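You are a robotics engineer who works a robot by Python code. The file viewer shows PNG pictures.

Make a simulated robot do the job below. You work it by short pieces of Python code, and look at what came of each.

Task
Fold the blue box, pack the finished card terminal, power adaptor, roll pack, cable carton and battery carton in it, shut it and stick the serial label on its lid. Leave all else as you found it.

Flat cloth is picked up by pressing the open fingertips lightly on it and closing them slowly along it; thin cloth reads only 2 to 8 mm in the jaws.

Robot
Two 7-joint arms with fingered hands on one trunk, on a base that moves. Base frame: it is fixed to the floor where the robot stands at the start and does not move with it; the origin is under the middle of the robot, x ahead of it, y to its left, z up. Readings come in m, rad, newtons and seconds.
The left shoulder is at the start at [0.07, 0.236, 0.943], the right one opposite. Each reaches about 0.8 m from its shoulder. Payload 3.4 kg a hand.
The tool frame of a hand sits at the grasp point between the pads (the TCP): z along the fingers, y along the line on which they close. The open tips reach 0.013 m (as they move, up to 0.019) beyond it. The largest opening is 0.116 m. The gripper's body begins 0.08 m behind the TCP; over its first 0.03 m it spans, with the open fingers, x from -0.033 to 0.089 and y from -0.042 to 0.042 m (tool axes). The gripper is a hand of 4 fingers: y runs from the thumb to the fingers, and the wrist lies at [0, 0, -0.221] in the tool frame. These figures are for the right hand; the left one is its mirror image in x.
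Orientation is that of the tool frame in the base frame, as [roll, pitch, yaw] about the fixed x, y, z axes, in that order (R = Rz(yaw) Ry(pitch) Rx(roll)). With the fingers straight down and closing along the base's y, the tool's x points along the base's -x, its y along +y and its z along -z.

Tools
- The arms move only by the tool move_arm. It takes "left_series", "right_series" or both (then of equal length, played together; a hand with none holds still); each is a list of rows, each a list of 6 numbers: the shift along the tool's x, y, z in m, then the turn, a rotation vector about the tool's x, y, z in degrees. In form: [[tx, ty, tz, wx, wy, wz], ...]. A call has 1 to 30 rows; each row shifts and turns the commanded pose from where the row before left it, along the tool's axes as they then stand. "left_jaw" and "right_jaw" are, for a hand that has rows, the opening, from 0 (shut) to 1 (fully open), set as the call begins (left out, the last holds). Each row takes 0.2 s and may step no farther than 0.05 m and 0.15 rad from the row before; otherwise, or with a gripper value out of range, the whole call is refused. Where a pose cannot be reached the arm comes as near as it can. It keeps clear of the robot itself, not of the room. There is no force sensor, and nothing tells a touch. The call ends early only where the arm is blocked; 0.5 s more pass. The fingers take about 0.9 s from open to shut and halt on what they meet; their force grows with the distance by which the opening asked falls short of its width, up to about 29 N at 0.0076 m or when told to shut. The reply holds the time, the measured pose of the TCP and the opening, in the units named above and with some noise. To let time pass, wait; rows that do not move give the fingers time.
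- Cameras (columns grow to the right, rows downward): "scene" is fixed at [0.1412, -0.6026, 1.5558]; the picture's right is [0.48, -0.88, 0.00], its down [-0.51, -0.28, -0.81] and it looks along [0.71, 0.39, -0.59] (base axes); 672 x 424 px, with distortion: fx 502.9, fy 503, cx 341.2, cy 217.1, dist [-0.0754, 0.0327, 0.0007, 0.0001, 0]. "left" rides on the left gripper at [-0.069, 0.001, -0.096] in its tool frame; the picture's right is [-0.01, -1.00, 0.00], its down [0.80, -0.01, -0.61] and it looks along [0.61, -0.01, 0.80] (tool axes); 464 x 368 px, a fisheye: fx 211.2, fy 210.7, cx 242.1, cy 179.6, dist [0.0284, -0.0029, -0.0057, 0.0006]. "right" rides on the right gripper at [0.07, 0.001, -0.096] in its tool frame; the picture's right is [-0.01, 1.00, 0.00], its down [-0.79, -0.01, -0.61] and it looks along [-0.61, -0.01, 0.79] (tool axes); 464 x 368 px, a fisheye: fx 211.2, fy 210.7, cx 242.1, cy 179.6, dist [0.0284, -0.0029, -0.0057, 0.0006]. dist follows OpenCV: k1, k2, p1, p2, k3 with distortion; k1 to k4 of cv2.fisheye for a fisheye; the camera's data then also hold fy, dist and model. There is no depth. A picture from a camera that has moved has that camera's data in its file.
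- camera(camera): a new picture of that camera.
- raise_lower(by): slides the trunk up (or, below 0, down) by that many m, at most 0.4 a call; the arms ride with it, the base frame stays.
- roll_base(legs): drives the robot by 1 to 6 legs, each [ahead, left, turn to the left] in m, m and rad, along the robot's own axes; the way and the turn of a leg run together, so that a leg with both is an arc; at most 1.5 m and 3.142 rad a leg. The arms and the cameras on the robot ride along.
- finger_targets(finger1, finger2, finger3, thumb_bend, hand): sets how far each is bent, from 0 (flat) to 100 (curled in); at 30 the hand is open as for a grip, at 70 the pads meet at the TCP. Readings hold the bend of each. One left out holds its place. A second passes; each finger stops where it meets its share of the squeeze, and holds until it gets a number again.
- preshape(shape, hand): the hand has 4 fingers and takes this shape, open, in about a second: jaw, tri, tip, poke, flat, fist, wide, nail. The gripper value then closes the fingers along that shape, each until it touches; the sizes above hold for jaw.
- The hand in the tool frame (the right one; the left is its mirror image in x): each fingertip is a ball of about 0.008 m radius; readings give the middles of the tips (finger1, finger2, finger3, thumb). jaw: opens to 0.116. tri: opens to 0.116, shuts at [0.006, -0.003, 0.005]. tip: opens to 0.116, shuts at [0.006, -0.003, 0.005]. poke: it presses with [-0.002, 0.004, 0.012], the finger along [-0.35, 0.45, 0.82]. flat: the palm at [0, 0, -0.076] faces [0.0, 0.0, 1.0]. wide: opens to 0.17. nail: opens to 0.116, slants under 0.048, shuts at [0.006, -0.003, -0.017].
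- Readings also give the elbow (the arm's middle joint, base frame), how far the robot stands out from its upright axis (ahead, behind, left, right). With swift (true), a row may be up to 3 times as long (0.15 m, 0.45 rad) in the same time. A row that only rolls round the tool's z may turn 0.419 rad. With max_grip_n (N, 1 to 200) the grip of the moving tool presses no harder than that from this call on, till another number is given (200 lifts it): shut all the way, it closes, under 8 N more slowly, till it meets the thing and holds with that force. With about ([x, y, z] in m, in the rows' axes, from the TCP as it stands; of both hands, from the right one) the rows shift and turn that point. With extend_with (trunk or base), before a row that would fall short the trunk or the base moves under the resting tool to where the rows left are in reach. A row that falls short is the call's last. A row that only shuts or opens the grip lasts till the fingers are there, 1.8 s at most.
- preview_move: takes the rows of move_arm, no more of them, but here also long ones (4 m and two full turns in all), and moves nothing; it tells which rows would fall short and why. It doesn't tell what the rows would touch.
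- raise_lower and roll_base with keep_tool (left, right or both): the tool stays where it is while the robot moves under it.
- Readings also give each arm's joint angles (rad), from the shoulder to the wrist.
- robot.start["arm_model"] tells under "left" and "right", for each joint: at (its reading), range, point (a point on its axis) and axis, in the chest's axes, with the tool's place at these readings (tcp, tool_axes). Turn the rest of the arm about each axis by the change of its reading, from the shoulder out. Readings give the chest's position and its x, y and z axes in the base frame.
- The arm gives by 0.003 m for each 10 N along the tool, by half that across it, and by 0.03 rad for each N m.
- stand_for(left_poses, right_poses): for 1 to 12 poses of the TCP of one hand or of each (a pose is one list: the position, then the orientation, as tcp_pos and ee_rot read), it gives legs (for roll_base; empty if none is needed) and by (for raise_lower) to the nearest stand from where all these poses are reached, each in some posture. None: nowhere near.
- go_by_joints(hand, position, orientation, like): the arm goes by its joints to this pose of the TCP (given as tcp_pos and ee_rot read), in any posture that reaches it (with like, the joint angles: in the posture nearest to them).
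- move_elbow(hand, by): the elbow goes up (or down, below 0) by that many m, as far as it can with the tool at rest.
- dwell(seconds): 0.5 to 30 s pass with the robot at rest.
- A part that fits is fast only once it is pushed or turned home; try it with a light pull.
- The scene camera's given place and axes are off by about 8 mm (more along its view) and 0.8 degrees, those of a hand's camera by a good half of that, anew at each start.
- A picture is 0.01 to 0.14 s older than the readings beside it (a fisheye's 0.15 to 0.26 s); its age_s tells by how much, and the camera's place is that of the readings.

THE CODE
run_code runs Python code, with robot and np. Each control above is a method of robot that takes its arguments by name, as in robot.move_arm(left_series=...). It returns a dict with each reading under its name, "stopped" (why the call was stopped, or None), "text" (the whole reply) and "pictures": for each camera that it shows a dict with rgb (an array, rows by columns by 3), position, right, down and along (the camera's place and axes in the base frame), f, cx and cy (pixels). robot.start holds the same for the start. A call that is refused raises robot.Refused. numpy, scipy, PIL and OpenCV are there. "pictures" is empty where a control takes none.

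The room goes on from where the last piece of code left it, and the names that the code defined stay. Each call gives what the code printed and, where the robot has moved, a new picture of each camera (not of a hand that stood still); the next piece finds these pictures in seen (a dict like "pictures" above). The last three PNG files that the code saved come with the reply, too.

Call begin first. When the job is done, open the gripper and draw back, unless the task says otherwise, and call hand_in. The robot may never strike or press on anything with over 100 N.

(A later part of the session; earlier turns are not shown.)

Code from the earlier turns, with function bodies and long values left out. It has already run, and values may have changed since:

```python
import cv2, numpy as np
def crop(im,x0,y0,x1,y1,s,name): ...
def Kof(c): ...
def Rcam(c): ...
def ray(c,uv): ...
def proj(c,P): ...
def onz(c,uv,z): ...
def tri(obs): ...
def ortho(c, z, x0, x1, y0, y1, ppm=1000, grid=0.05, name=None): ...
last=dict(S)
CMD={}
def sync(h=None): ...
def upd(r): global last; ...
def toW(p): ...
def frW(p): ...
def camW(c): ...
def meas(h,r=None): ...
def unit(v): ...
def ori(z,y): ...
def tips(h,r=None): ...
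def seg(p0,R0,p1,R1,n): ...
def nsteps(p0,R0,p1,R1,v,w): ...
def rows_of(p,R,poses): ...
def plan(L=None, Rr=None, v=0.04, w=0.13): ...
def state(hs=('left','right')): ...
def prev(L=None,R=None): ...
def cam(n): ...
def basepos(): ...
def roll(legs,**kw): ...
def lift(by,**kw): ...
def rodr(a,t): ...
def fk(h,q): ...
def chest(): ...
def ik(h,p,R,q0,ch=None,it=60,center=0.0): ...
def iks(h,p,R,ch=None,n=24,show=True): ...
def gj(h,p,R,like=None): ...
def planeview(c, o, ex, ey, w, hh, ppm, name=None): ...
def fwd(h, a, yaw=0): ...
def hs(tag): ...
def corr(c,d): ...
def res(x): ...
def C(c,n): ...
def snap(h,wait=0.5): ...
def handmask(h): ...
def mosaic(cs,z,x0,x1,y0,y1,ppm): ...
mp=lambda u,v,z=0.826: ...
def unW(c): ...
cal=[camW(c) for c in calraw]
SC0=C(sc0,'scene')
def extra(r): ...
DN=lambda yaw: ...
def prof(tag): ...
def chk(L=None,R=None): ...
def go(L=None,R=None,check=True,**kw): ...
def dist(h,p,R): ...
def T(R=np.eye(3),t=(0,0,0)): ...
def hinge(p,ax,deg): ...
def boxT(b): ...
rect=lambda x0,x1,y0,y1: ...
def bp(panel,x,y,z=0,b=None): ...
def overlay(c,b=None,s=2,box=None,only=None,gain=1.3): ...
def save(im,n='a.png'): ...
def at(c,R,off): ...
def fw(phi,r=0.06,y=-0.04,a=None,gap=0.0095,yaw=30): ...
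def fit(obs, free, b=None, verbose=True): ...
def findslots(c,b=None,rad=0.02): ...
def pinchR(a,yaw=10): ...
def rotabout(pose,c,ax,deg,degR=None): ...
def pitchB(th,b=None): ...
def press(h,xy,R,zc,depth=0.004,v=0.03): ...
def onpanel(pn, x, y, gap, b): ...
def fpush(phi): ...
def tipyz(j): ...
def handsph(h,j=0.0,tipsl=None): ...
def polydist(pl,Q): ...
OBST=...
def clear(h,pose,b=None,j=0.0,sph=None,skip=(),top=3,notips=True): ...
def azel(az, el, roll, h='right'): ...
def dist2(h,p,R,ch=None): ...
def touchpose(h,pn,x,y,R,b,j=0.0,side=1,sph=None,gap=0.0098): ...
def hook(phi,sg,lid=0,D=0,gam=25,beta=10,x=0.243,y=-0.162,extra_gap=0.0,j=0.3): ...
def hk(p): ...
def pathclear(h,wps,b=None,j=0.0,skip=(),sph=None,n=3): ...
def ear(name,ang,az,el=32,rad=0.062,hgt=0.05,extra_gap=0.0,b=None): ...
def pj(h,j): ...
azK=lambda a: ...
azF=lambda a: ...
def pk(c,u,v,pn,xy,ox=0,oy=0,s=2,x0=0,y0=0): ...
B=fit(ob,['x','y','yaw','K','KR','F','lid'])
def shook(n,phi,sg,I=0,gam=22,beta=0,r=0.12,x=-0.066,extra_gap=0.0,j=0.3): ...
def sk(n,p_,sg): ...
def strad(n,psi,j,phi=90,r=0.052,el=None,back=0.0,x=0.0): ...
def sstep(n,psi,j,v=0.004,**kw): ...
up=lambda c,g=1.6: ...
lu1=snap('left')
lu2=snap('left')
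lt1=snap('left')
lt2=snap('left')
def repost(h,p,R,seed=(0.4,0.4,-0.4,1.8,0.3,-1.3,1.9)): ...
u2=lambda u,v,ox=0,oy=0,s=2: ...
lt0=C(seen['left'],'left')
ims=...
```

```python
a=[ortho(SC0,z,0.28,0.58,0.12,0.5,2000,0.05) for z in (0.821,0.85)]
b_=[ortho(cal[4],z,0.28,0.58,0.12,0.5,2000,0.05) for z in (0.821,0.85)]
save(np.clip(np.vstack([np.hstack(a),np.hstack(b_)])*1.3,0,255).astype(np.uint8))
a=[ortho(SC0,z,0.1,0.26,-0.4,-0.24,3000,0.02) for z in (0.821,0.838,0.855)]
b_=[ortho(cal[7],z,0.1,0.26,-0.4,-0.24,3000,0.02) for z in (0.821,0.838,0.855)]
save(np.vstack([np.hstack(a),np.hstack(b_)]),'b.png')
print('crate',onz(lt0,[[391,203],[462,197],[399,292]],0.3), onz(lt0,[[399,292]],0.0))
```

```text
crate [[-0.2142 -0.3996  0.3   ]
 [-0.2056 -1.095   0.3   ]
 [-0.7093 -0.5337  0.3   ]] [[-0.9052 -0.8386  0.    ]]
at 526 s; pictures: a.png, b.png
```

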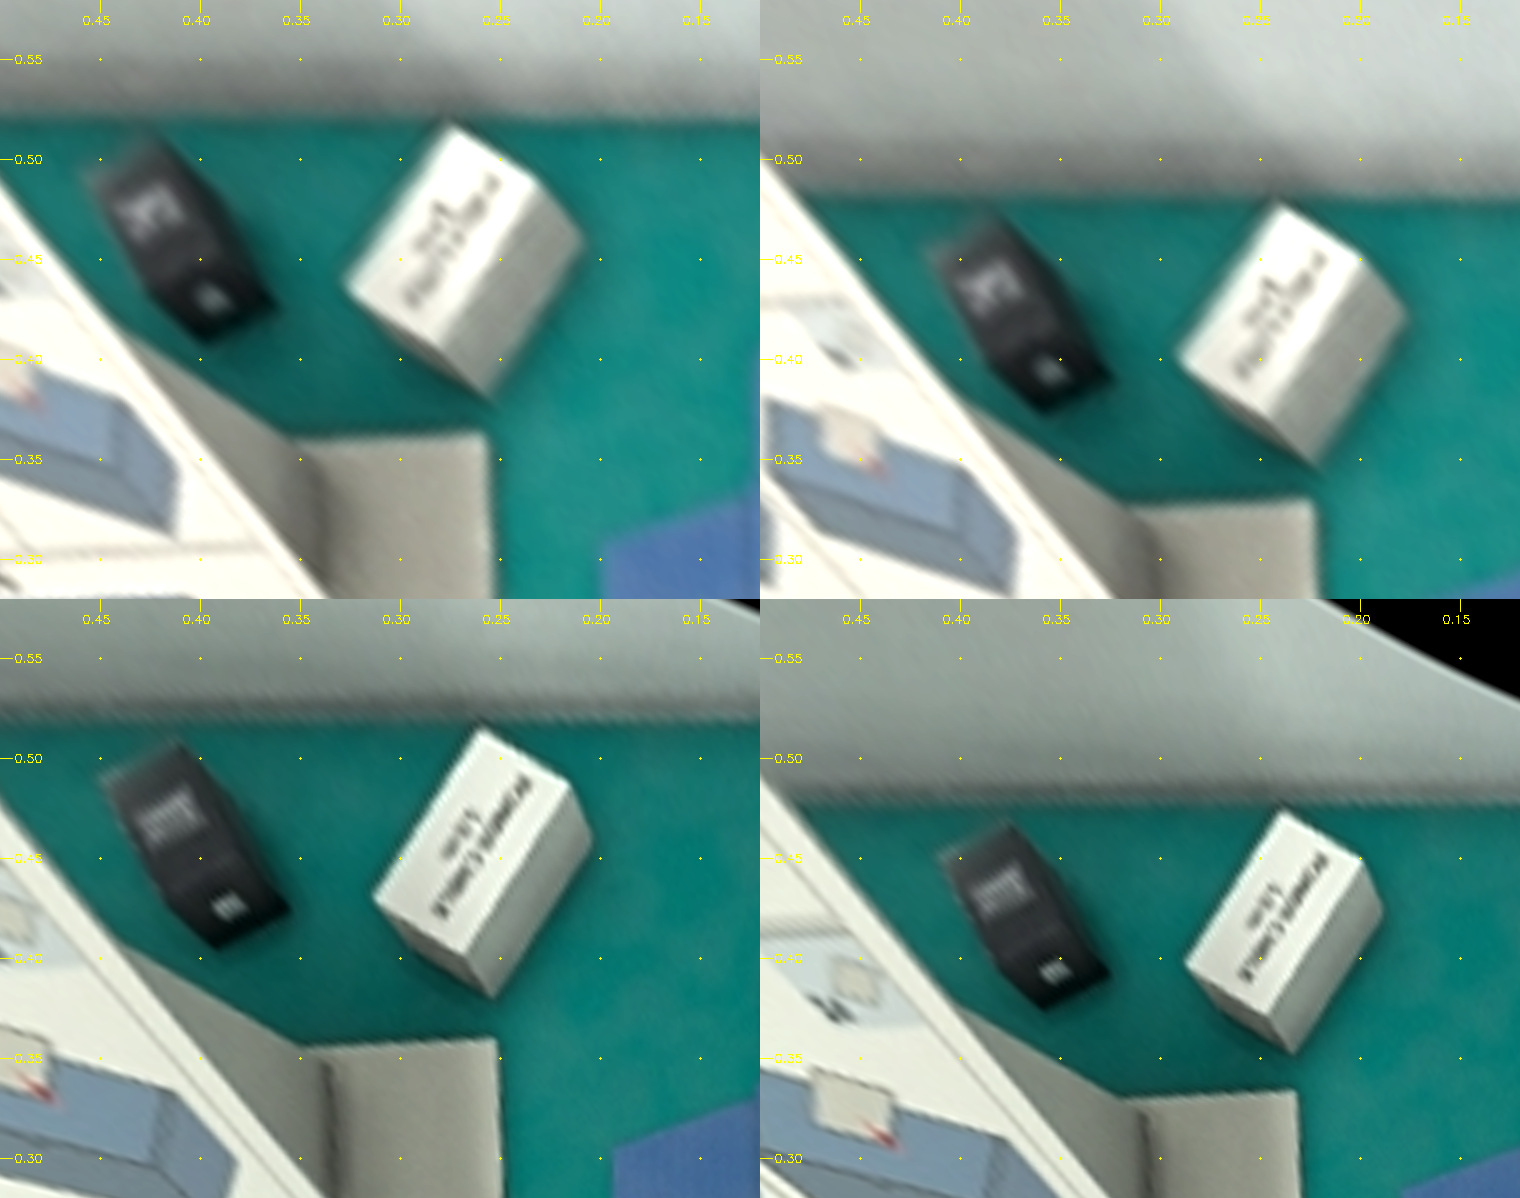

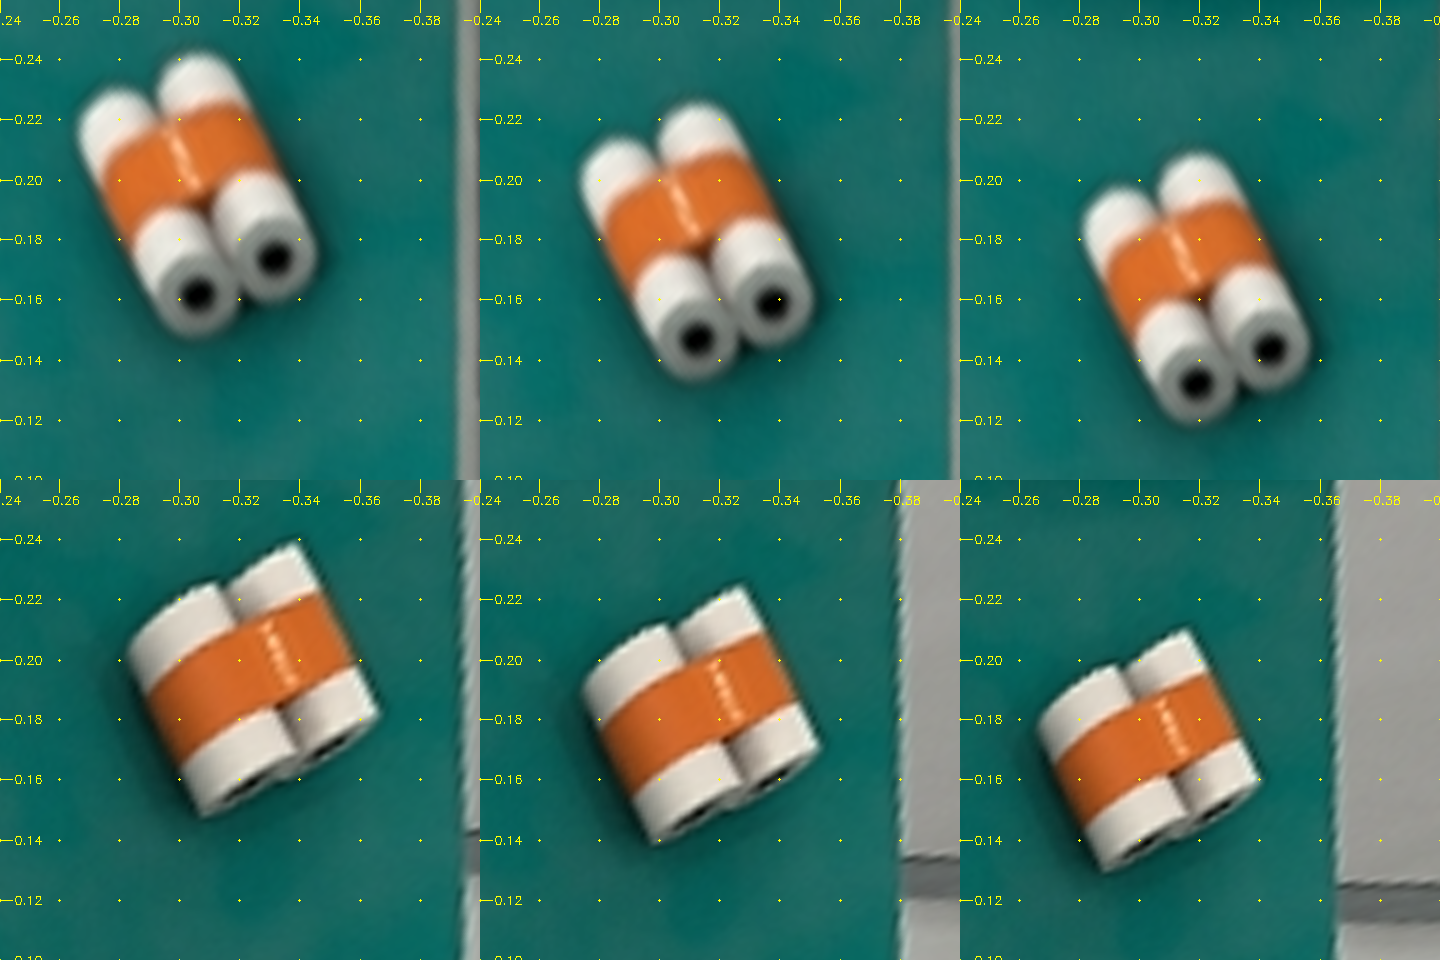

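```python
OBST['roll']=((0.18,-0.313,0.835),(0.04,0.04,0.015)); OBST['terminal']=((0.019,0.496,0.85),(0.096,0.041,0.028))
roll([[0.15,-0.02,-0.003]])
RL=ori([0,0,-1],[0,-1,0]); RR=ori([0,0,-1],[0,1,0])
pl=bp('base',0.005,0.129); pr_=bp('base',0.005,-0.129)
wl=[(np.array([-0.08,0.24,1.0]),azel(0,70,60,'left')),(np.array([-0.08,0.2,0.97]),azel(0,85,130,'left')),(np.array([pl[0],pl[1],0.94]),RL)]
wr=[(np.array([-0.08,-0.26,1.0]),azel(0,70,-60)),(np.array([-0.08,-0.22,0.97]),azel(0,85,-130)),(np.array([pr_[0],pr_[1],0.94]),RR)]
print(pathclear('left',wl,j=0.4),pathclear('right',wr,j=0.4))
go(L=wl,R=wr,lj=0.4,rj=0.4)
l1=snap('left'); r1=snap('right',0)
save(np.hstack([overlay(l1),overlay(r1)]))
```

```text
base (array([-0.536 , -0.0233]), 0.006000000000000005)
[(19.1, 'DL', 'block', 0.98), (20.1, 'lid', 'block', 0.98), (24.4, 'tuck', 'block', 0.98)] [(19.0, 'DR', 'block', 0.98), (19.9, 'lid', 'block', 0.98), (24.1, 'tuck', 'block', 0.98)]
left p [-0.053   0.1167  0.9401] err mm [1.1 0.3 0.1] deg [ 0.1  0.1 -0.2] gap 0.0462 q [ 1.01  0.57 -1.05  1.7   1.12 -1.8  -0.63] elb [-0.26  0.34  1.11]
right p [-0.0574 -0.1423  0.9398] err mm [-0.5 -0.8 -0.2] deg [-0. -0.  0.] gap 0.0457 q [ 1.04  0.56 -1.1   1.7   1.14 -1.78 -0.58] elb [-0.25 -0.38  1.11]
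at 535 s; pictures: scene, right, left, a.png
```

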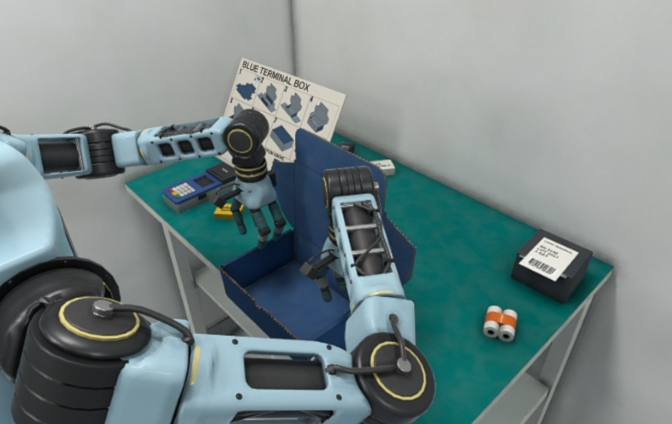

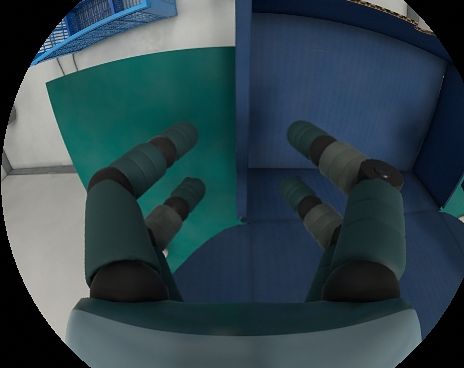

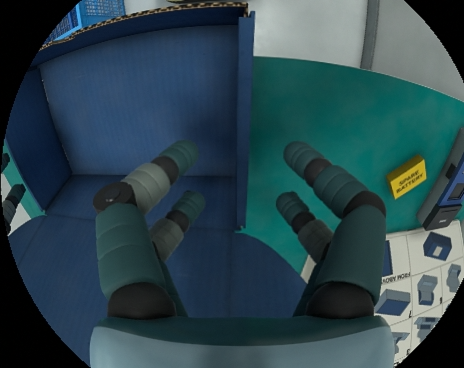

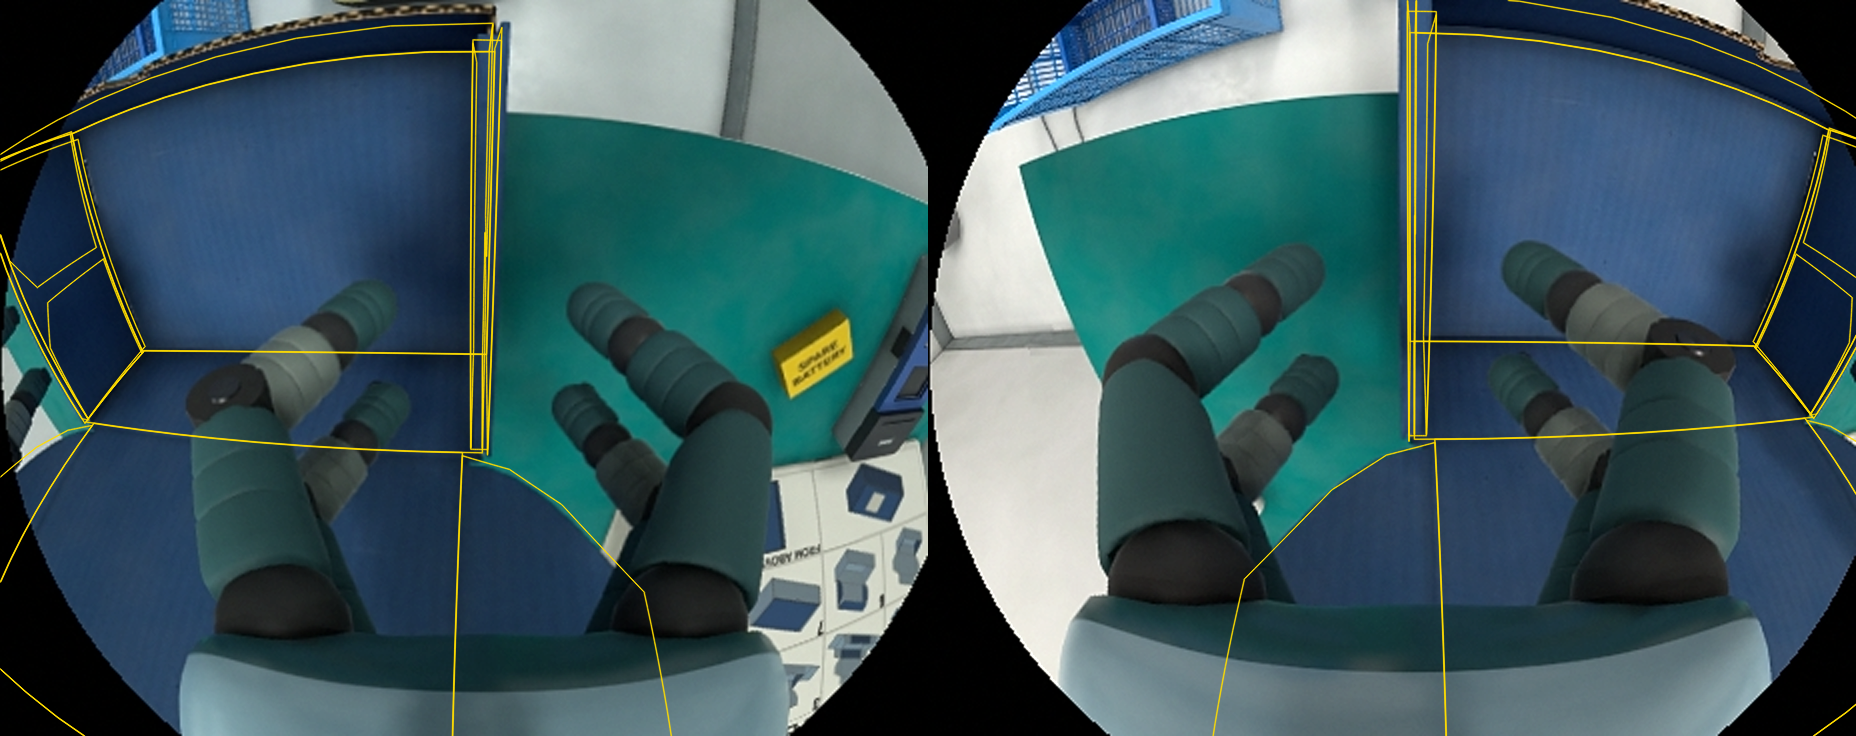

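```python
def both(d,dR=None,**kw):
    d=np.array(d,float)
    return go(L=(CMD['left'][0]+d,None),R=(CMD['right'][0]+d,None),**kw)
go(L=(np.array([pl[0],pl[1]+0.001,0.872]),None),R=(np.array([pr_[0],pr_[1]-0.001,0.872]),None),v=0.02,quiet=True)
both([0,0,0],lj=0.0,rj=0.0,max_grip_n=10); upd(robot.dwell(seconds=1.0)); print(last['left_finger_gap'],last['right_finger_gap'])
both([0,0,0.007],v=0.004,quiet=True)
both([0.045,-0.048,0],v=0.01,quiet=True)
both([0,0,-0.007],v=0.003)
both([0,0,0],lj=0.4,rj=0.4,max_grip_n=200,quiet=True)
both([0,0,0.07],v=0.02)
B.update(x=B['x']+0.045,y=B['y']-0.048,F=86,SL=88.5,SR=88.5)
l1=snap('left'); r1=snap('right',0)
save(np.hstack([overlay(l1),overlay(r1)]))
```

```text
left p [-0.0544  0.1182  0.8728] err mm [-0.3  0.7  0.8] deg [ 0.  -0.2 -0.3] gap 0.003 q [ 0.91  0.56 -1.11  1.62  1.03 -1.65 -0.67] elb [-0.27  0.34  1.08]
right p [-0.0567 -0.1432  0.8704] err mm [ 0.2 -0.7 -1.6] deg [ 0.1  0.1 -0.1] gap 0.0046 q [ 0.95  0.55 -1.16  1.62  1.05 -1.64 -0.62] elb [-0.26 -0.38  1.09]
0.0033 0.0043
left p [-0.0081  0.0692  0.8711] err mm [ 1.  -0.3 -0.9] deg [ 0.  -0.1 -0.3] gap 0.0032 q [ 1.01  0.33 -1.13  1.31  1.   -1.63 -0.74] elb [-0.23  0.28  1.09]
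right p [-0.0129 -0.1917  0.8696] err mm [-1.1 -1.2 -2.4] deg [0.2 0.  0. ] gap 0.0056 q [ 0.99  0.57 -1.13  1.44  1.08 -1.59 -0.82] elb [-0.25 -0.38  1.1 ]
left p [-0.0094  0.0699  0.9402] err mm [-0.2  0.5 -1.8] deg [ 0.  -0.2 -0.1] gap 0.0462 q [ 1.12  0.35 -1.1   1.4   1.08 -1.77 -0.69] elb [-0.22  0.29  1.12]
right p [-0.0128 -0.1911  0.9409] err mm [-1.  -0.5 -1.1] deg [ 0. -0. -0.] gap 0.0464 q [ 1.1   0.6  -1.1   1.52  1.17 -1.73 -0.77] elb [-0.24 -0.39  1.12]
at 546 s; pictures: scene, right, left, a.png
```

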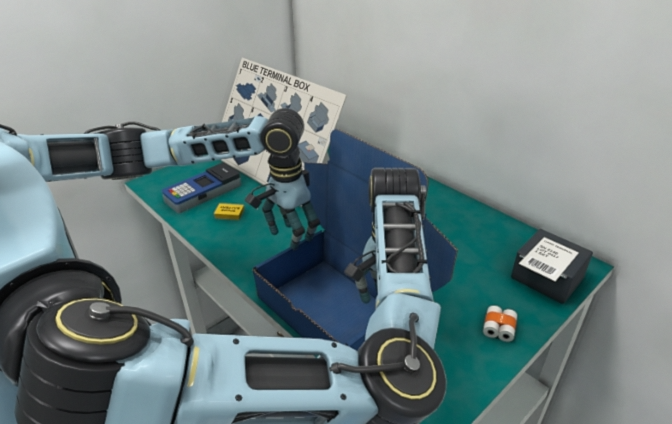

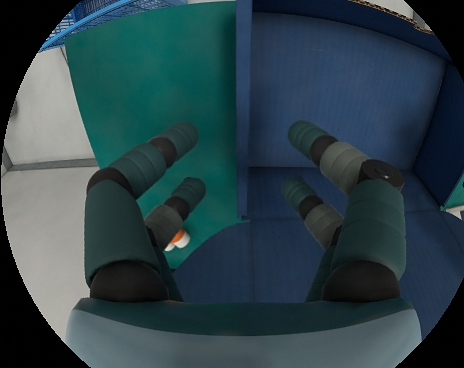

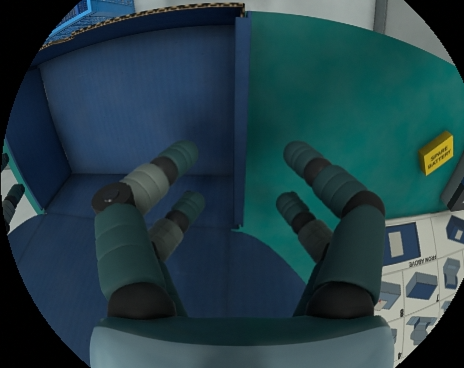

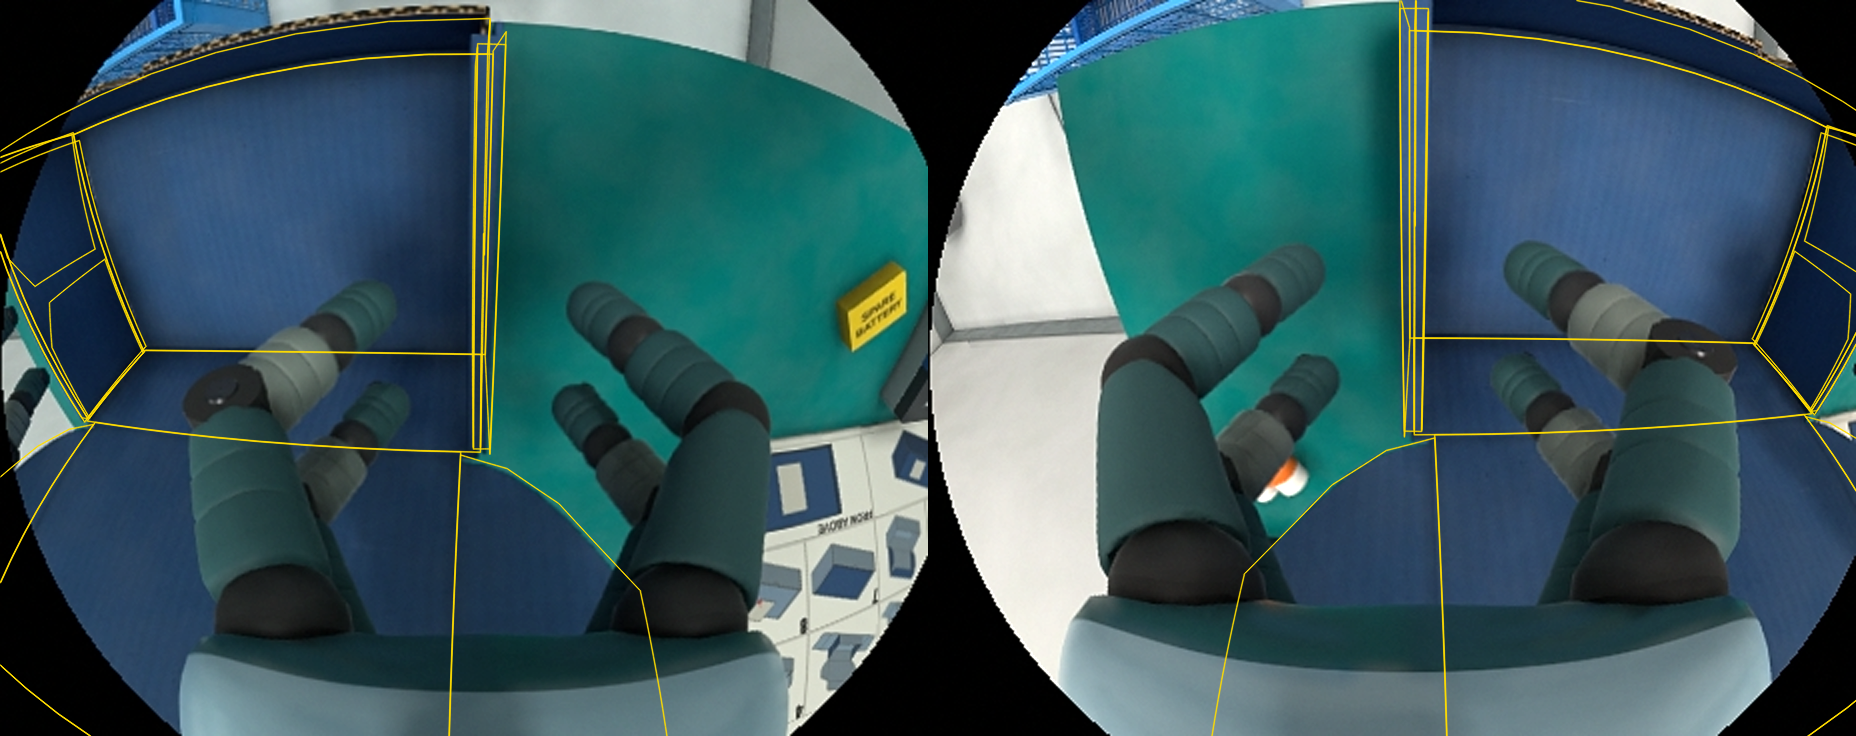

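```python
B.update(F=85,SL=90,SR=90)
go(L=[(np.array([-0.04,0.08,0.97]),None),(np.array([-0.05,0.25,0.98]),None)],R=[(np.array([-0.05,-0.2,0.97]),None),(np.array([-0.1,-0.38,1.0]),azel(0,65,-110))],lj=1.0,rj=1.0)
roll([[0.05,0.1,-0.006]])
go(L=(np.array([0.045,0.496,0.93]),RL))
l1=snap('left')
save(np.hstack([ortho(l1,z,-0.1,0.14,0.42,0.58,3500,0.02) for z in (0.861,0.876)]))
```

```text
left p [-0.0494  0.2511  0.9799] err mm [ 0.6  1.1 -0.1] deg [ 0.  -0.1 -0.1] gap 0.1157 q [ 1.04  0.92 -0.96  1.74  1.29 -1.79 -0.88] elb [-0.3   0.42  1.14]
right p [-0.1008 -0.381   0.9979] err mm [-0.8 -1.  -2.1] deg [0.4 0.  0.2] gap 0.1159 q [ 0.67  1.7  -0.79  2.27  1.3  -1.06  0.36] elb [-0.46 -0.53  1.25]
base (array([-0.4848,  0.0752]), -0.006000000000000005)
left p [0.045  0.4965 0.929 ] err mm [ 0.   0.5 -1. ] deg [-0.2  0.  -0.1] gap 0.1157 q [ 1.01  0.98 -0.94  1.28  1.24 -1.62 -1.38] elb [-0.26  0.53  1.15]
at 553 s; pictures: scene, right, left, a.png
```

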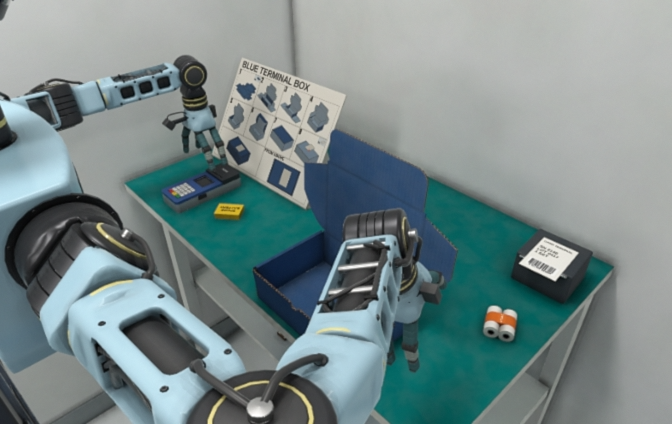

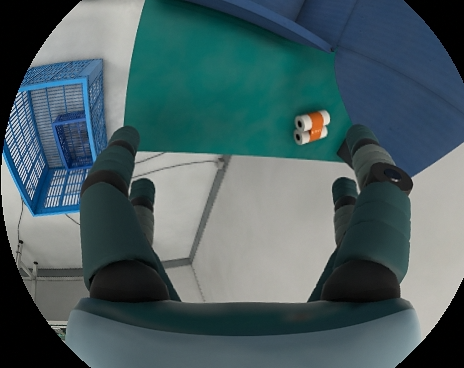

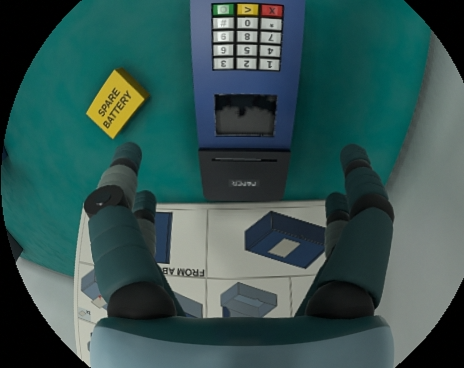

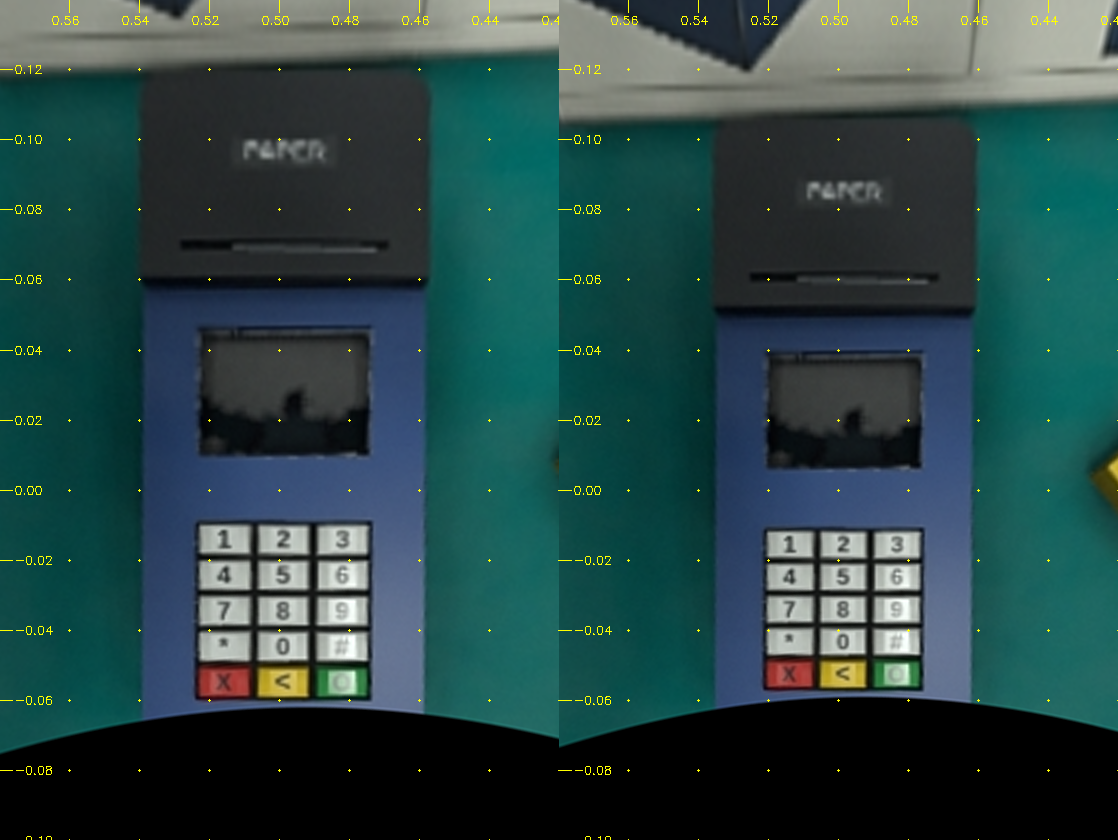

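```python
go(L=(np.array([0.043,0.4985,0.846]),RL),v=0.015,lj=0.92)
go(L=(None,None),lj=0.0,max_grip_n=25); upd(robot.dwell(seconds=0.7)); print(last['left_finger_gap'],last['left_fingertips'])
go(L=(CMD['left'][0]+[0,0,0.03],None),v=0.008)
l1=snap('left'); s1=snap('scene',0); print(last['left_finger_gap'])
save(np.hstack([up(l1,1.3),cv2.resize(s1['rgb'][110:294,130:362],None,fx=4,fy=4,interpolation=cv2.INTER_CUBIC)]))
```

```text
left p [0.0432 0.4956 0.8442] err mm [ 0.2 -2.9 -1.8] deg [-0.4  0.1 -0.1] gap 0.1065 q [ 0.89  0.9  -0.97  1.14  1.2  -1.44 -1.44] elb [-0.26  0.51  1.12]
left p [0.044  0.4985 0.8442] err mm [ 1.  -0.  -1.8] deg [-0.2  0.1  0. ] gap 0.0762 q [ 0.9   0.9  -0.97  1.14  1.2  -1.44 -1.43] elb [-0.26  0.51  1.12]
0.0729 [[-0.0196, 0.0582, 0.0048], [0.0189, 0.0554, 0.0055], [0.0193, -0.0386, 0.0052], [-0.0196, -0.0358, 0.0039]]
left p [0.0432 0.5001 0.8739] err mm [ 0.2  1.6 -2.1] deg [-0.2 -0.1 -0.1] gap 0.073 q [ 0.92  0.94 -0.95  1.2   1.21 -1.5  -1.41] elb [-0.26  0.52  1.13]
0.0732
at 560 s; pictures: scene, left, a.png
```

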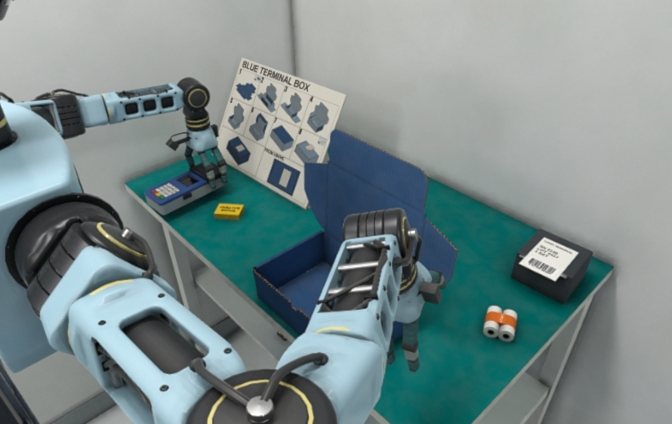

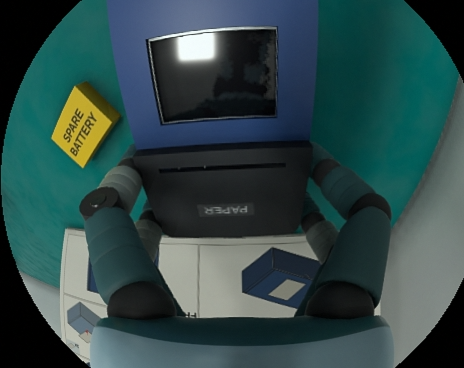

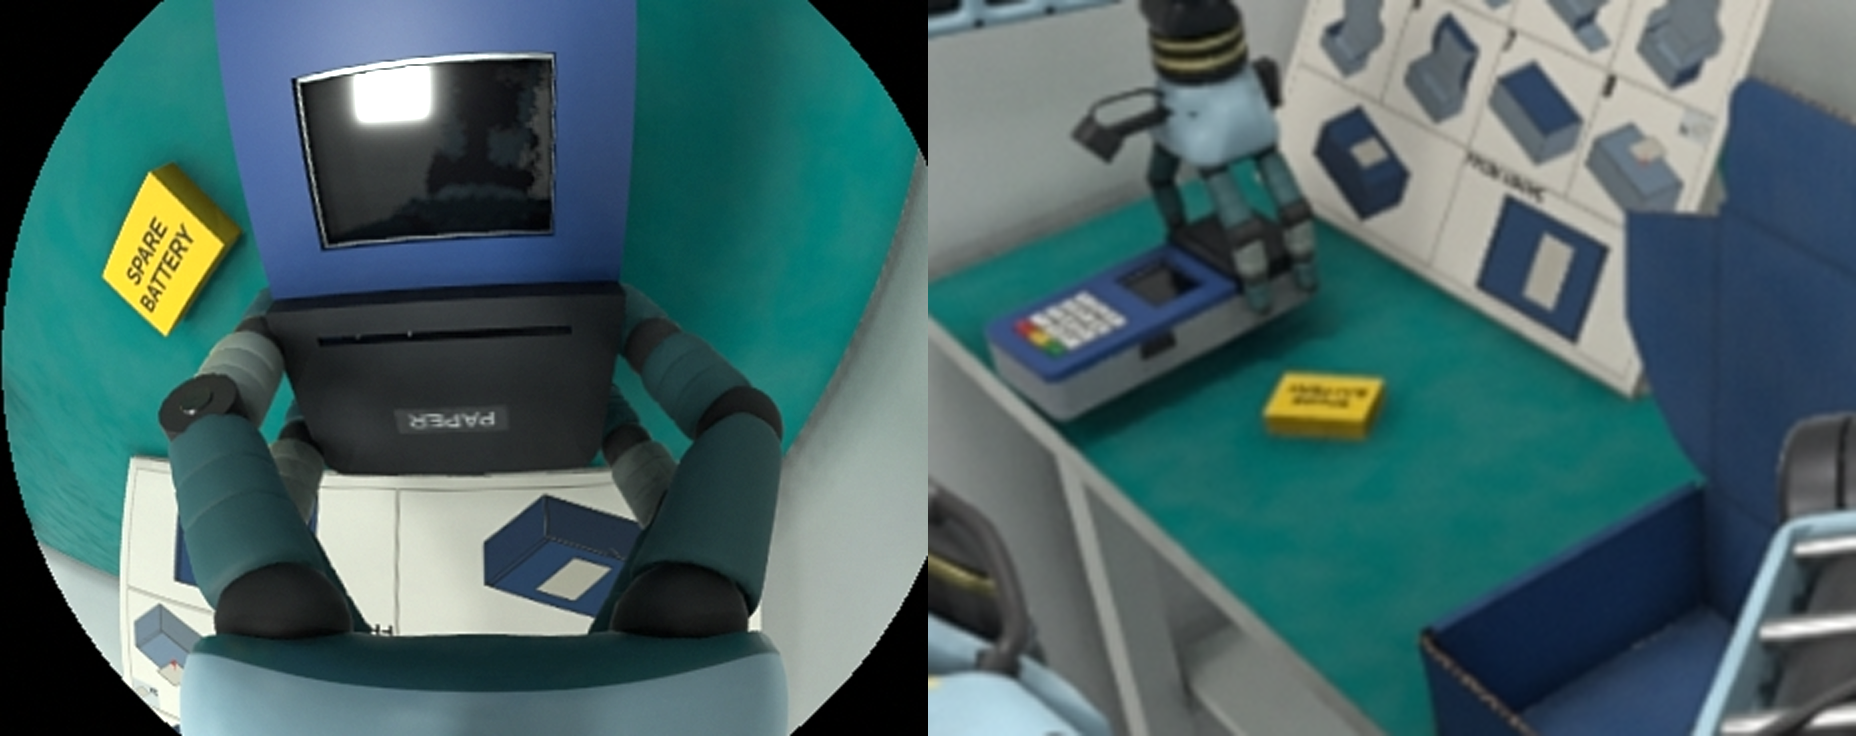

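```python
import inspect
print(B); print(CMD); print(OBST)
print(state())
```

```text
<lambda> (yaw)
<lambda> (c, g=1.6)
{'x': -0.0155, 'y': -0.0605, 'yaw': -0.6, 'z': 0, 'pitch': 0, 'roll': 0, 'F': 85, 'K': 90, 'FL': 90, 'FR': 90, 'KL': 90, 'KR': 90, 'SL': 90, 'SR': 90, 'IL': 180, 'IR': 180, 'lid': 0, 'tuck': 0, 'DL': 0, 'DR': 1}
{'left': (array([0.043 , 0.4985, 0.876 ]), array([[ 1.,  0., -0.],
       [-0., -1., -0.],
       [ 0., -0., -1.]])), 'right': (array([-0.0527, -0.2841,  0.998 ]), array([[-0.3079,  0.8524,  0.4226],
       [ 0.9411,  0.338 ,  0.0039],
       [-0.1395,  0.3989, -0.9063]]))}
{'roll': ((0.18, -0.313, 0.835), (0.04, 0.04, 0.015)), 'printer': ((0.395, -0.315, 0.865), (0.08, 0.07, 0.05)), 'sign': ((0.26, 0.45, 0.95), (0.1, 0.21, 0.13)), 'battery': ((0.015, 0.365, 0.83), (0.04, 0.04, 0.012)), 'terminal': ((0.019, 0.496, 0.85), (0.096, 0.041, 0.028)), 'table': ((0.2, 0.145, 0.79), (0.313, 0.55, 0.03))}
left p [0.0431 0.5001 0.8737] err mm [ 0.1  1.6 -2.3] deg [-0.2  0.  -0.1] gap 0.0732 q [ 0.92  0.94 -0.95  1.2   1.21 -1.5  -1.41] elb [-0.26  0.52  1.13]
right p [-0.0524 -0.2832  0.9981] err mm [0.2 0.9 0.1] deg [-0.1  0.1 -0. ] gap 0.1159 q [ 0.67  1.7  -0.79  2.27  1.3  -1.07  0.35] elb [-0.41 -0.43  1.24]
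None
at 560 s; pictures: none, as the robot has not moved
```

```python
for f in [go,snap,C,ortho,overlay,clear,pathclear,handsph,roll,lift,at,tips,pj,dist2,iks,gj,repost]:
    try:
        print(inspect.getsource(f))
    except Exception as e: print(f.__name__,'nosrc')
cl=snap('left',0.5)
cs=snap('scene',0.5)
print(type(cl), cl.keys() if isinstance(cl,dict) else None)
```

```text
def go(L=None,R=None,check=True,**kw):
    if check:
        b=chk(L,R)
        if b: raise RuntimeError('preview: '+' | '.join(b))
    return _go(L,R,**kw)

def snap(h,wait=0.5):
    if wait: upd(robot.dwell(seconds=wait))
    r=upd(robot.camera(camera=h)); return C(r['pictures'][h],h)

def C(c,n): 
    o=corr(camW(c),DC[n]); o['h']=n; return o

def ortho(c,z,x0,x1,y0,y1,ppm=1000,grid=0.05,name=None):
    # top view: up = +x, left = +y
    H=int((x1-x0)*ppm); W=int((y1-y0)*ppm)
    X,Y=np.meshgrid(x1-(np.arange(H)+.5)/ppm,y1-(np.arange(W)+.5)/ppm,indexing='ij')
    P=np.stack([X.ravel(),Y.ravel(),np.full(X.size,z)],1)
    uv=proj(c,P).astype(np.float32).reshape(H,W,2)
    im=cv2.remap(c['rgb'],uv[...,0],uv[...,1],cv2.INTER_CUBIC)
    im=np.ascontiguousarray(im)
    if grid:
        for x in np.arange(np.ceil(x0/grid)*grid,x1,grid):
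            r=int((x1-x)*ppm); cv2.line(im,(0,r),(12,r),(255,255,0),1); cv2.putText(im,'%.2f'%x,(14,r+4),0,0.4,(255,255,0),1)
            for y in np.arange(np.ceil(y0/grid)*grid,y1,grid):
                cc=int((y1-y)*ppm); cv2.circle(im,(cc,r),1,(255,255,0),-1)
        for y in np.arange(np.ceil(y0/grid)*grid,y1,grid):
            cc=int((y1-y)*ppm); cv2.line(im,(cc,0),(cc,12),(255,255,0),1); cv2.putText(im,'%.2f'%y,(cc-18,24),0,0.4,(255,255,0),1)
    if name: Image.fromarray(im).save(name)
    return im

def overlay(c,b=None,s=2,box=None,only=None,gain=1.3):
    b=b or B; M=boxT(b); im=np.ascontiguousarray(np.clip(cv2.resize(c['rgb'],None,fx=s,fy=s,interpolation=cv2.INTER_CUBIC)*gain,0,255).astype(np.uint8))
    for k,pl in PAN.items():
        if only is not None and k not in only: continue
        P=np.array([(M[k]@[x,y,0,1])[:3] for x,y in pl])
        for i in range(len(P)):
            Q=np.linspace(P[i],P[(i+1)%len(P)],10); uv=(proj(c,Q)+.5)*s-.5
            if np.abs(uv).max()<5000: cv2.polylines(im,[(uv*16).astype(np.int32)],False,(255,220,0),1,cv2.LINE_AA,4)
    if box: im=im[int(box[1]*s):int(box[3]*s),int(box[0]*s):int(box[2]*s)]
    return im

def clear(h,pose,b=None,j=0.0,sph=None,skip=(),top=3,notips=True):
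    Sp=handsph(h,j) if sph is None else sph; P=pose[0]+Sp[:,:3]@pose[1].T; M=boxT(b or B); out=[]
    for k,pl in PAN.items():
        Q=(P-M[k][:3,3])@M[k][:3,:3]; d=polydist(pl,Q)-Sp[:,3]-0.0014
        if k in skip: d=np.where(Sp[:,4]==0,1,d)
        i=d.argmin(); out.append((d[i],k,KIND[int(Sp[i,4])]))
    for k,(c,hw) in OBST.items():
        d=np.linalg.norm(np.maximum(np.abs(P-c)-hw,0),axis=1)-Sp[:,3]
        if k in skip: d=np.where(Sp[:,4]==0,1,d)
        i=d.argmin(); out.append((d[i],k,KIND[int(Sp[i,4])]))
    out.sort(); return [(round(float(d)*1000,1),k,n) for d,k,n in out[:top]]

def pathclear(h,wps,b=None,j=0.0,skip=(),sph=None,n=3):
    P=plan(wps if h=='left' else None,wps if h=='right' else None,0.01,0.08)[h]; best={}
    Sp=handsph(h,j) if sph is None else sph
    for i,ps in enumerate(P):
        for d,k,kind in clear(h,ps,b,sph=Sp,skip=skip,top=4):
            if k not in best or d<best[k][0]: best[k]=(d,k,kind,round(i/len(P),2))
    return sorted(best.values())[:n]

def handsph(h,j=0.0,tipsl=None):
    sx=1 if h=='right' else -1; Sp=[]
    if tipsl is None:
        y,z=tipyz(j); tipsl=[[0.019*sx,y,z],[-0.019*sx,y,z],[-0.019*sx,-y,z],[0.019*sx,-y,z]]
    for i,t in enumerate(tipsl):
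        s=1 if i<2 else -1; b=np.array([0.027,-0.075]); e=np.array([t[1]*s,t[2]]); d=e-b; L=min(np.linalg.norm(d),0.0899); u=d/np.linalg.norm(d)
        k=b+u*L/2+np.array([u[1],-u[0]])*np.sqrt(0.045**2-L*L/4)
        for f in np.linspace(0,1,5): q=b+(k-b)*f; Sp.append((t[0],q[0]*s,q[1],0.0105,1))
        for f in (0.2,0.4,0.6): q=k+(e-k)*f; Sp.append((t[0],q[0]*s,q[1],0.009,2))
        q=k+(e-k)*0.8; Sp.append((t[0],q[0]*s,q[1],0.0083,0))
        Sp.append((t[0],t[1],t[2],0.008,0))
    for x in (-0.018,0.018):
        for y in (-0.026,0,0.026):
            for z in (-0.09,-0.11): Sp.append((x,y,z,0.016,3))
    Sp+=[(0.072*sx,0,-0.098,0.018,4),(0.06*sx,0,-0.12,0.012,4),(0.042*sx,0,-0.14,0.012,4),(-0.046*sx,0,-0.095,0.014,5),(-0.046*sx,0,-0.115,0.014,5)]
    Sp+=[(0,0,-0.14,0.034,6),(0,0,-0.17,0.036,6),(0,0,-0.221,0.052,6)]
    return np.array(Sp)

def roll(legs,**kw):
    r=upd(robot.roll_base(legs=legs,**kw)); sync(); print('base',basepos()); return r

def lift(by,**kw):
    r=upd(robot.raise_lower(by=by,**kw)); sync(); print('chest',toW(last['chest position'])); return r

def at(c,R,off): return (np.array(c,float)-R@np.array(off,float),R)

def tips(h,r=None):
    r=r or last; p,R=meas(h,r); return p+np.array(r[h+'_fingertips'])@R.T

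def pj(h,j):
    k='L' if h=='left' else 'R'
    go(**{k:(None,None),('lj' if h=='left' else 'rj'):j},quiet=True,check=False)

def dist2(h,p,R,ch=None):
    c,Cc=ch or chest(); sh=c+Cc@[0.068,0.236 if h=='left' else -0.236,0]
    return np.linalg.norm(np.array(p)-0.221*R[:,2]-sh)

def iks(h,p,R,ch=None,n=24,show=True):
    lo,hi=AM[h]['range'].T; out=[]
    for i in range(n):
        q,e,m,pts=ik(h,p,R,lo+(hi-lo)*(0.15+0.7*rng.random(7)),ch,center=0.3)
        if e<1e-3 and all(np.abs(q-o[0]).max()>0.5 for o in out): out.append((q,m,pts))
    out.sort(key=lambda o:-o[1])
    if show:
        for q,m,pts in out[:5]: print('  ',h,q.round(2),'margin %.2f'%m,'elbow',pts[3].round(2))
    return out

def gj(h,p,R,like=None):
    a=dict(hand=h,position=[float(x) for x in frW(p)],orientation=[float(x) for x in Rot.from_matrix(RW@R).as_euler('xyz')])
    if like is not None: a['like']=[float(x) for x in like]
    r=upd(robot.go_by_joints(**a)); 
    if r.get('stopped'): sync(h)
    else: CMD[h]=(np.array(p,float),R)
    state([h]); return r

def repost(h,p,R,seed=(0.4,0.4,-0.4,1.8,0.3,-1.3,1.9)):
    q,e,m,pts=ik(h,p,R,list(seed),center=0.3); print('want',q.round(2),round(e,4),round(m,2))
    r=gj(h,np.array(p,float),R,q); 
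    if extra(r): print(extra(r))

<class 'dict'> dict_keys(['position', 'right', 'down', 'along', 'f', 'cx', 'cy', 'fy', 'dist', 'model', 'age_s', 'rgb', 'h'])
at 561 s; pictures: scene
```

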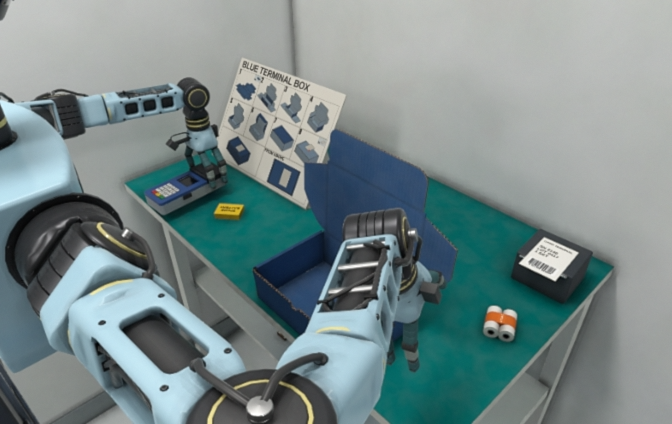

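```python
im=cv2.resize(cs['rgb'][130:250,110:280],None,fx=6,fy=6,interpolation=cv2.INTER_CUBIC)
save(np.clip(im*1.3,0,255).astype(np.uint8),'a.png')
save(up(cl,1.4),'b.png')
print(tips('left'))
```

```text
[[0.0236 0.442  0.869 ]
 [0.0621 0.4447 0.8683]
 [0.0626 0.5387 0.8683]
 [0.0237 0.536  0.8696]]
at 561 s; pictures: a.png, b.png
```

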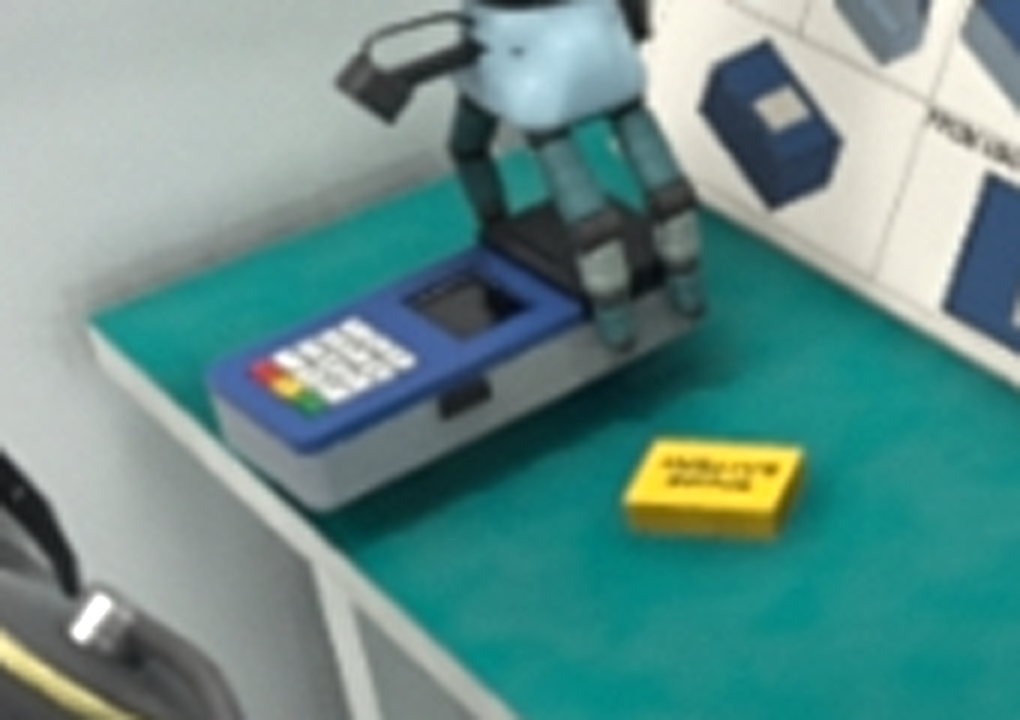

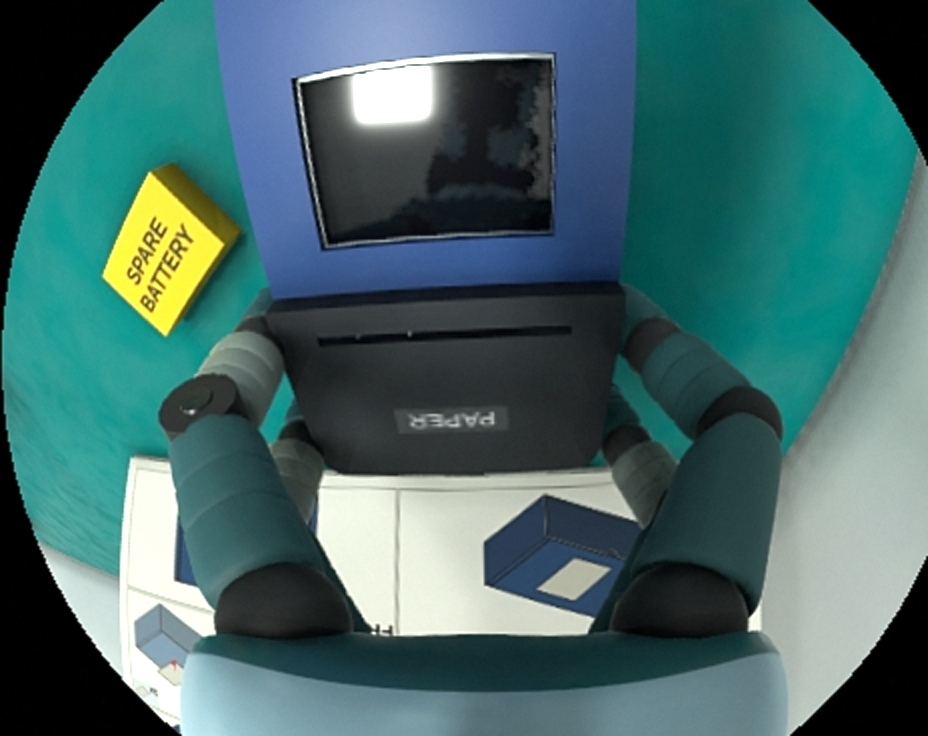

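```python
def Z(u,v): return (110+(u+.5)/6-.5,130+(v+.5)/6-.5)
for n,uv,z in [('front bot R',(328,512),0.82),('front bot L',(222,440),0.82),('front top R',(305,445),0.86),('front top L',(208,378),0.86),('back botR',(700,325),0.85),('table corner',(88,325),0.82),('edge',(520,715),0.82),('edge',(325,530),0.82),('clip',(465,398),0.855),('cover fr R',(585,300),0.89)]:
    print(n,onz(cs,Z(*uv),z))
save(ortho(cs,0.82,-0.2,0.2,0.3,0.7,ppm=2000),'a.png')
```

```text
front bot R [[-0.1023  0.4805  0.82  ]]
front bot L [[-0.1107  0.5646  0.82  ]]
front top R [[-0.107   0.4733  0.86  ]]
front top L [[-0.1135  0.551   0.86  ]]
back botR [[0.0702 0.4523 0.85  ]]
table corner [[-0.1135  0.7011  0.82  ]]
edge [[-0.112   0.3026  0.82  ]]
edge [[-0.1094  0.4693  0.82  ]]
clip [[-0.0378  0.4656  0.855 ]]
cover fr R [[0.015  0.4447 0.89  ]]
at 561 s; pictures: a.png
```

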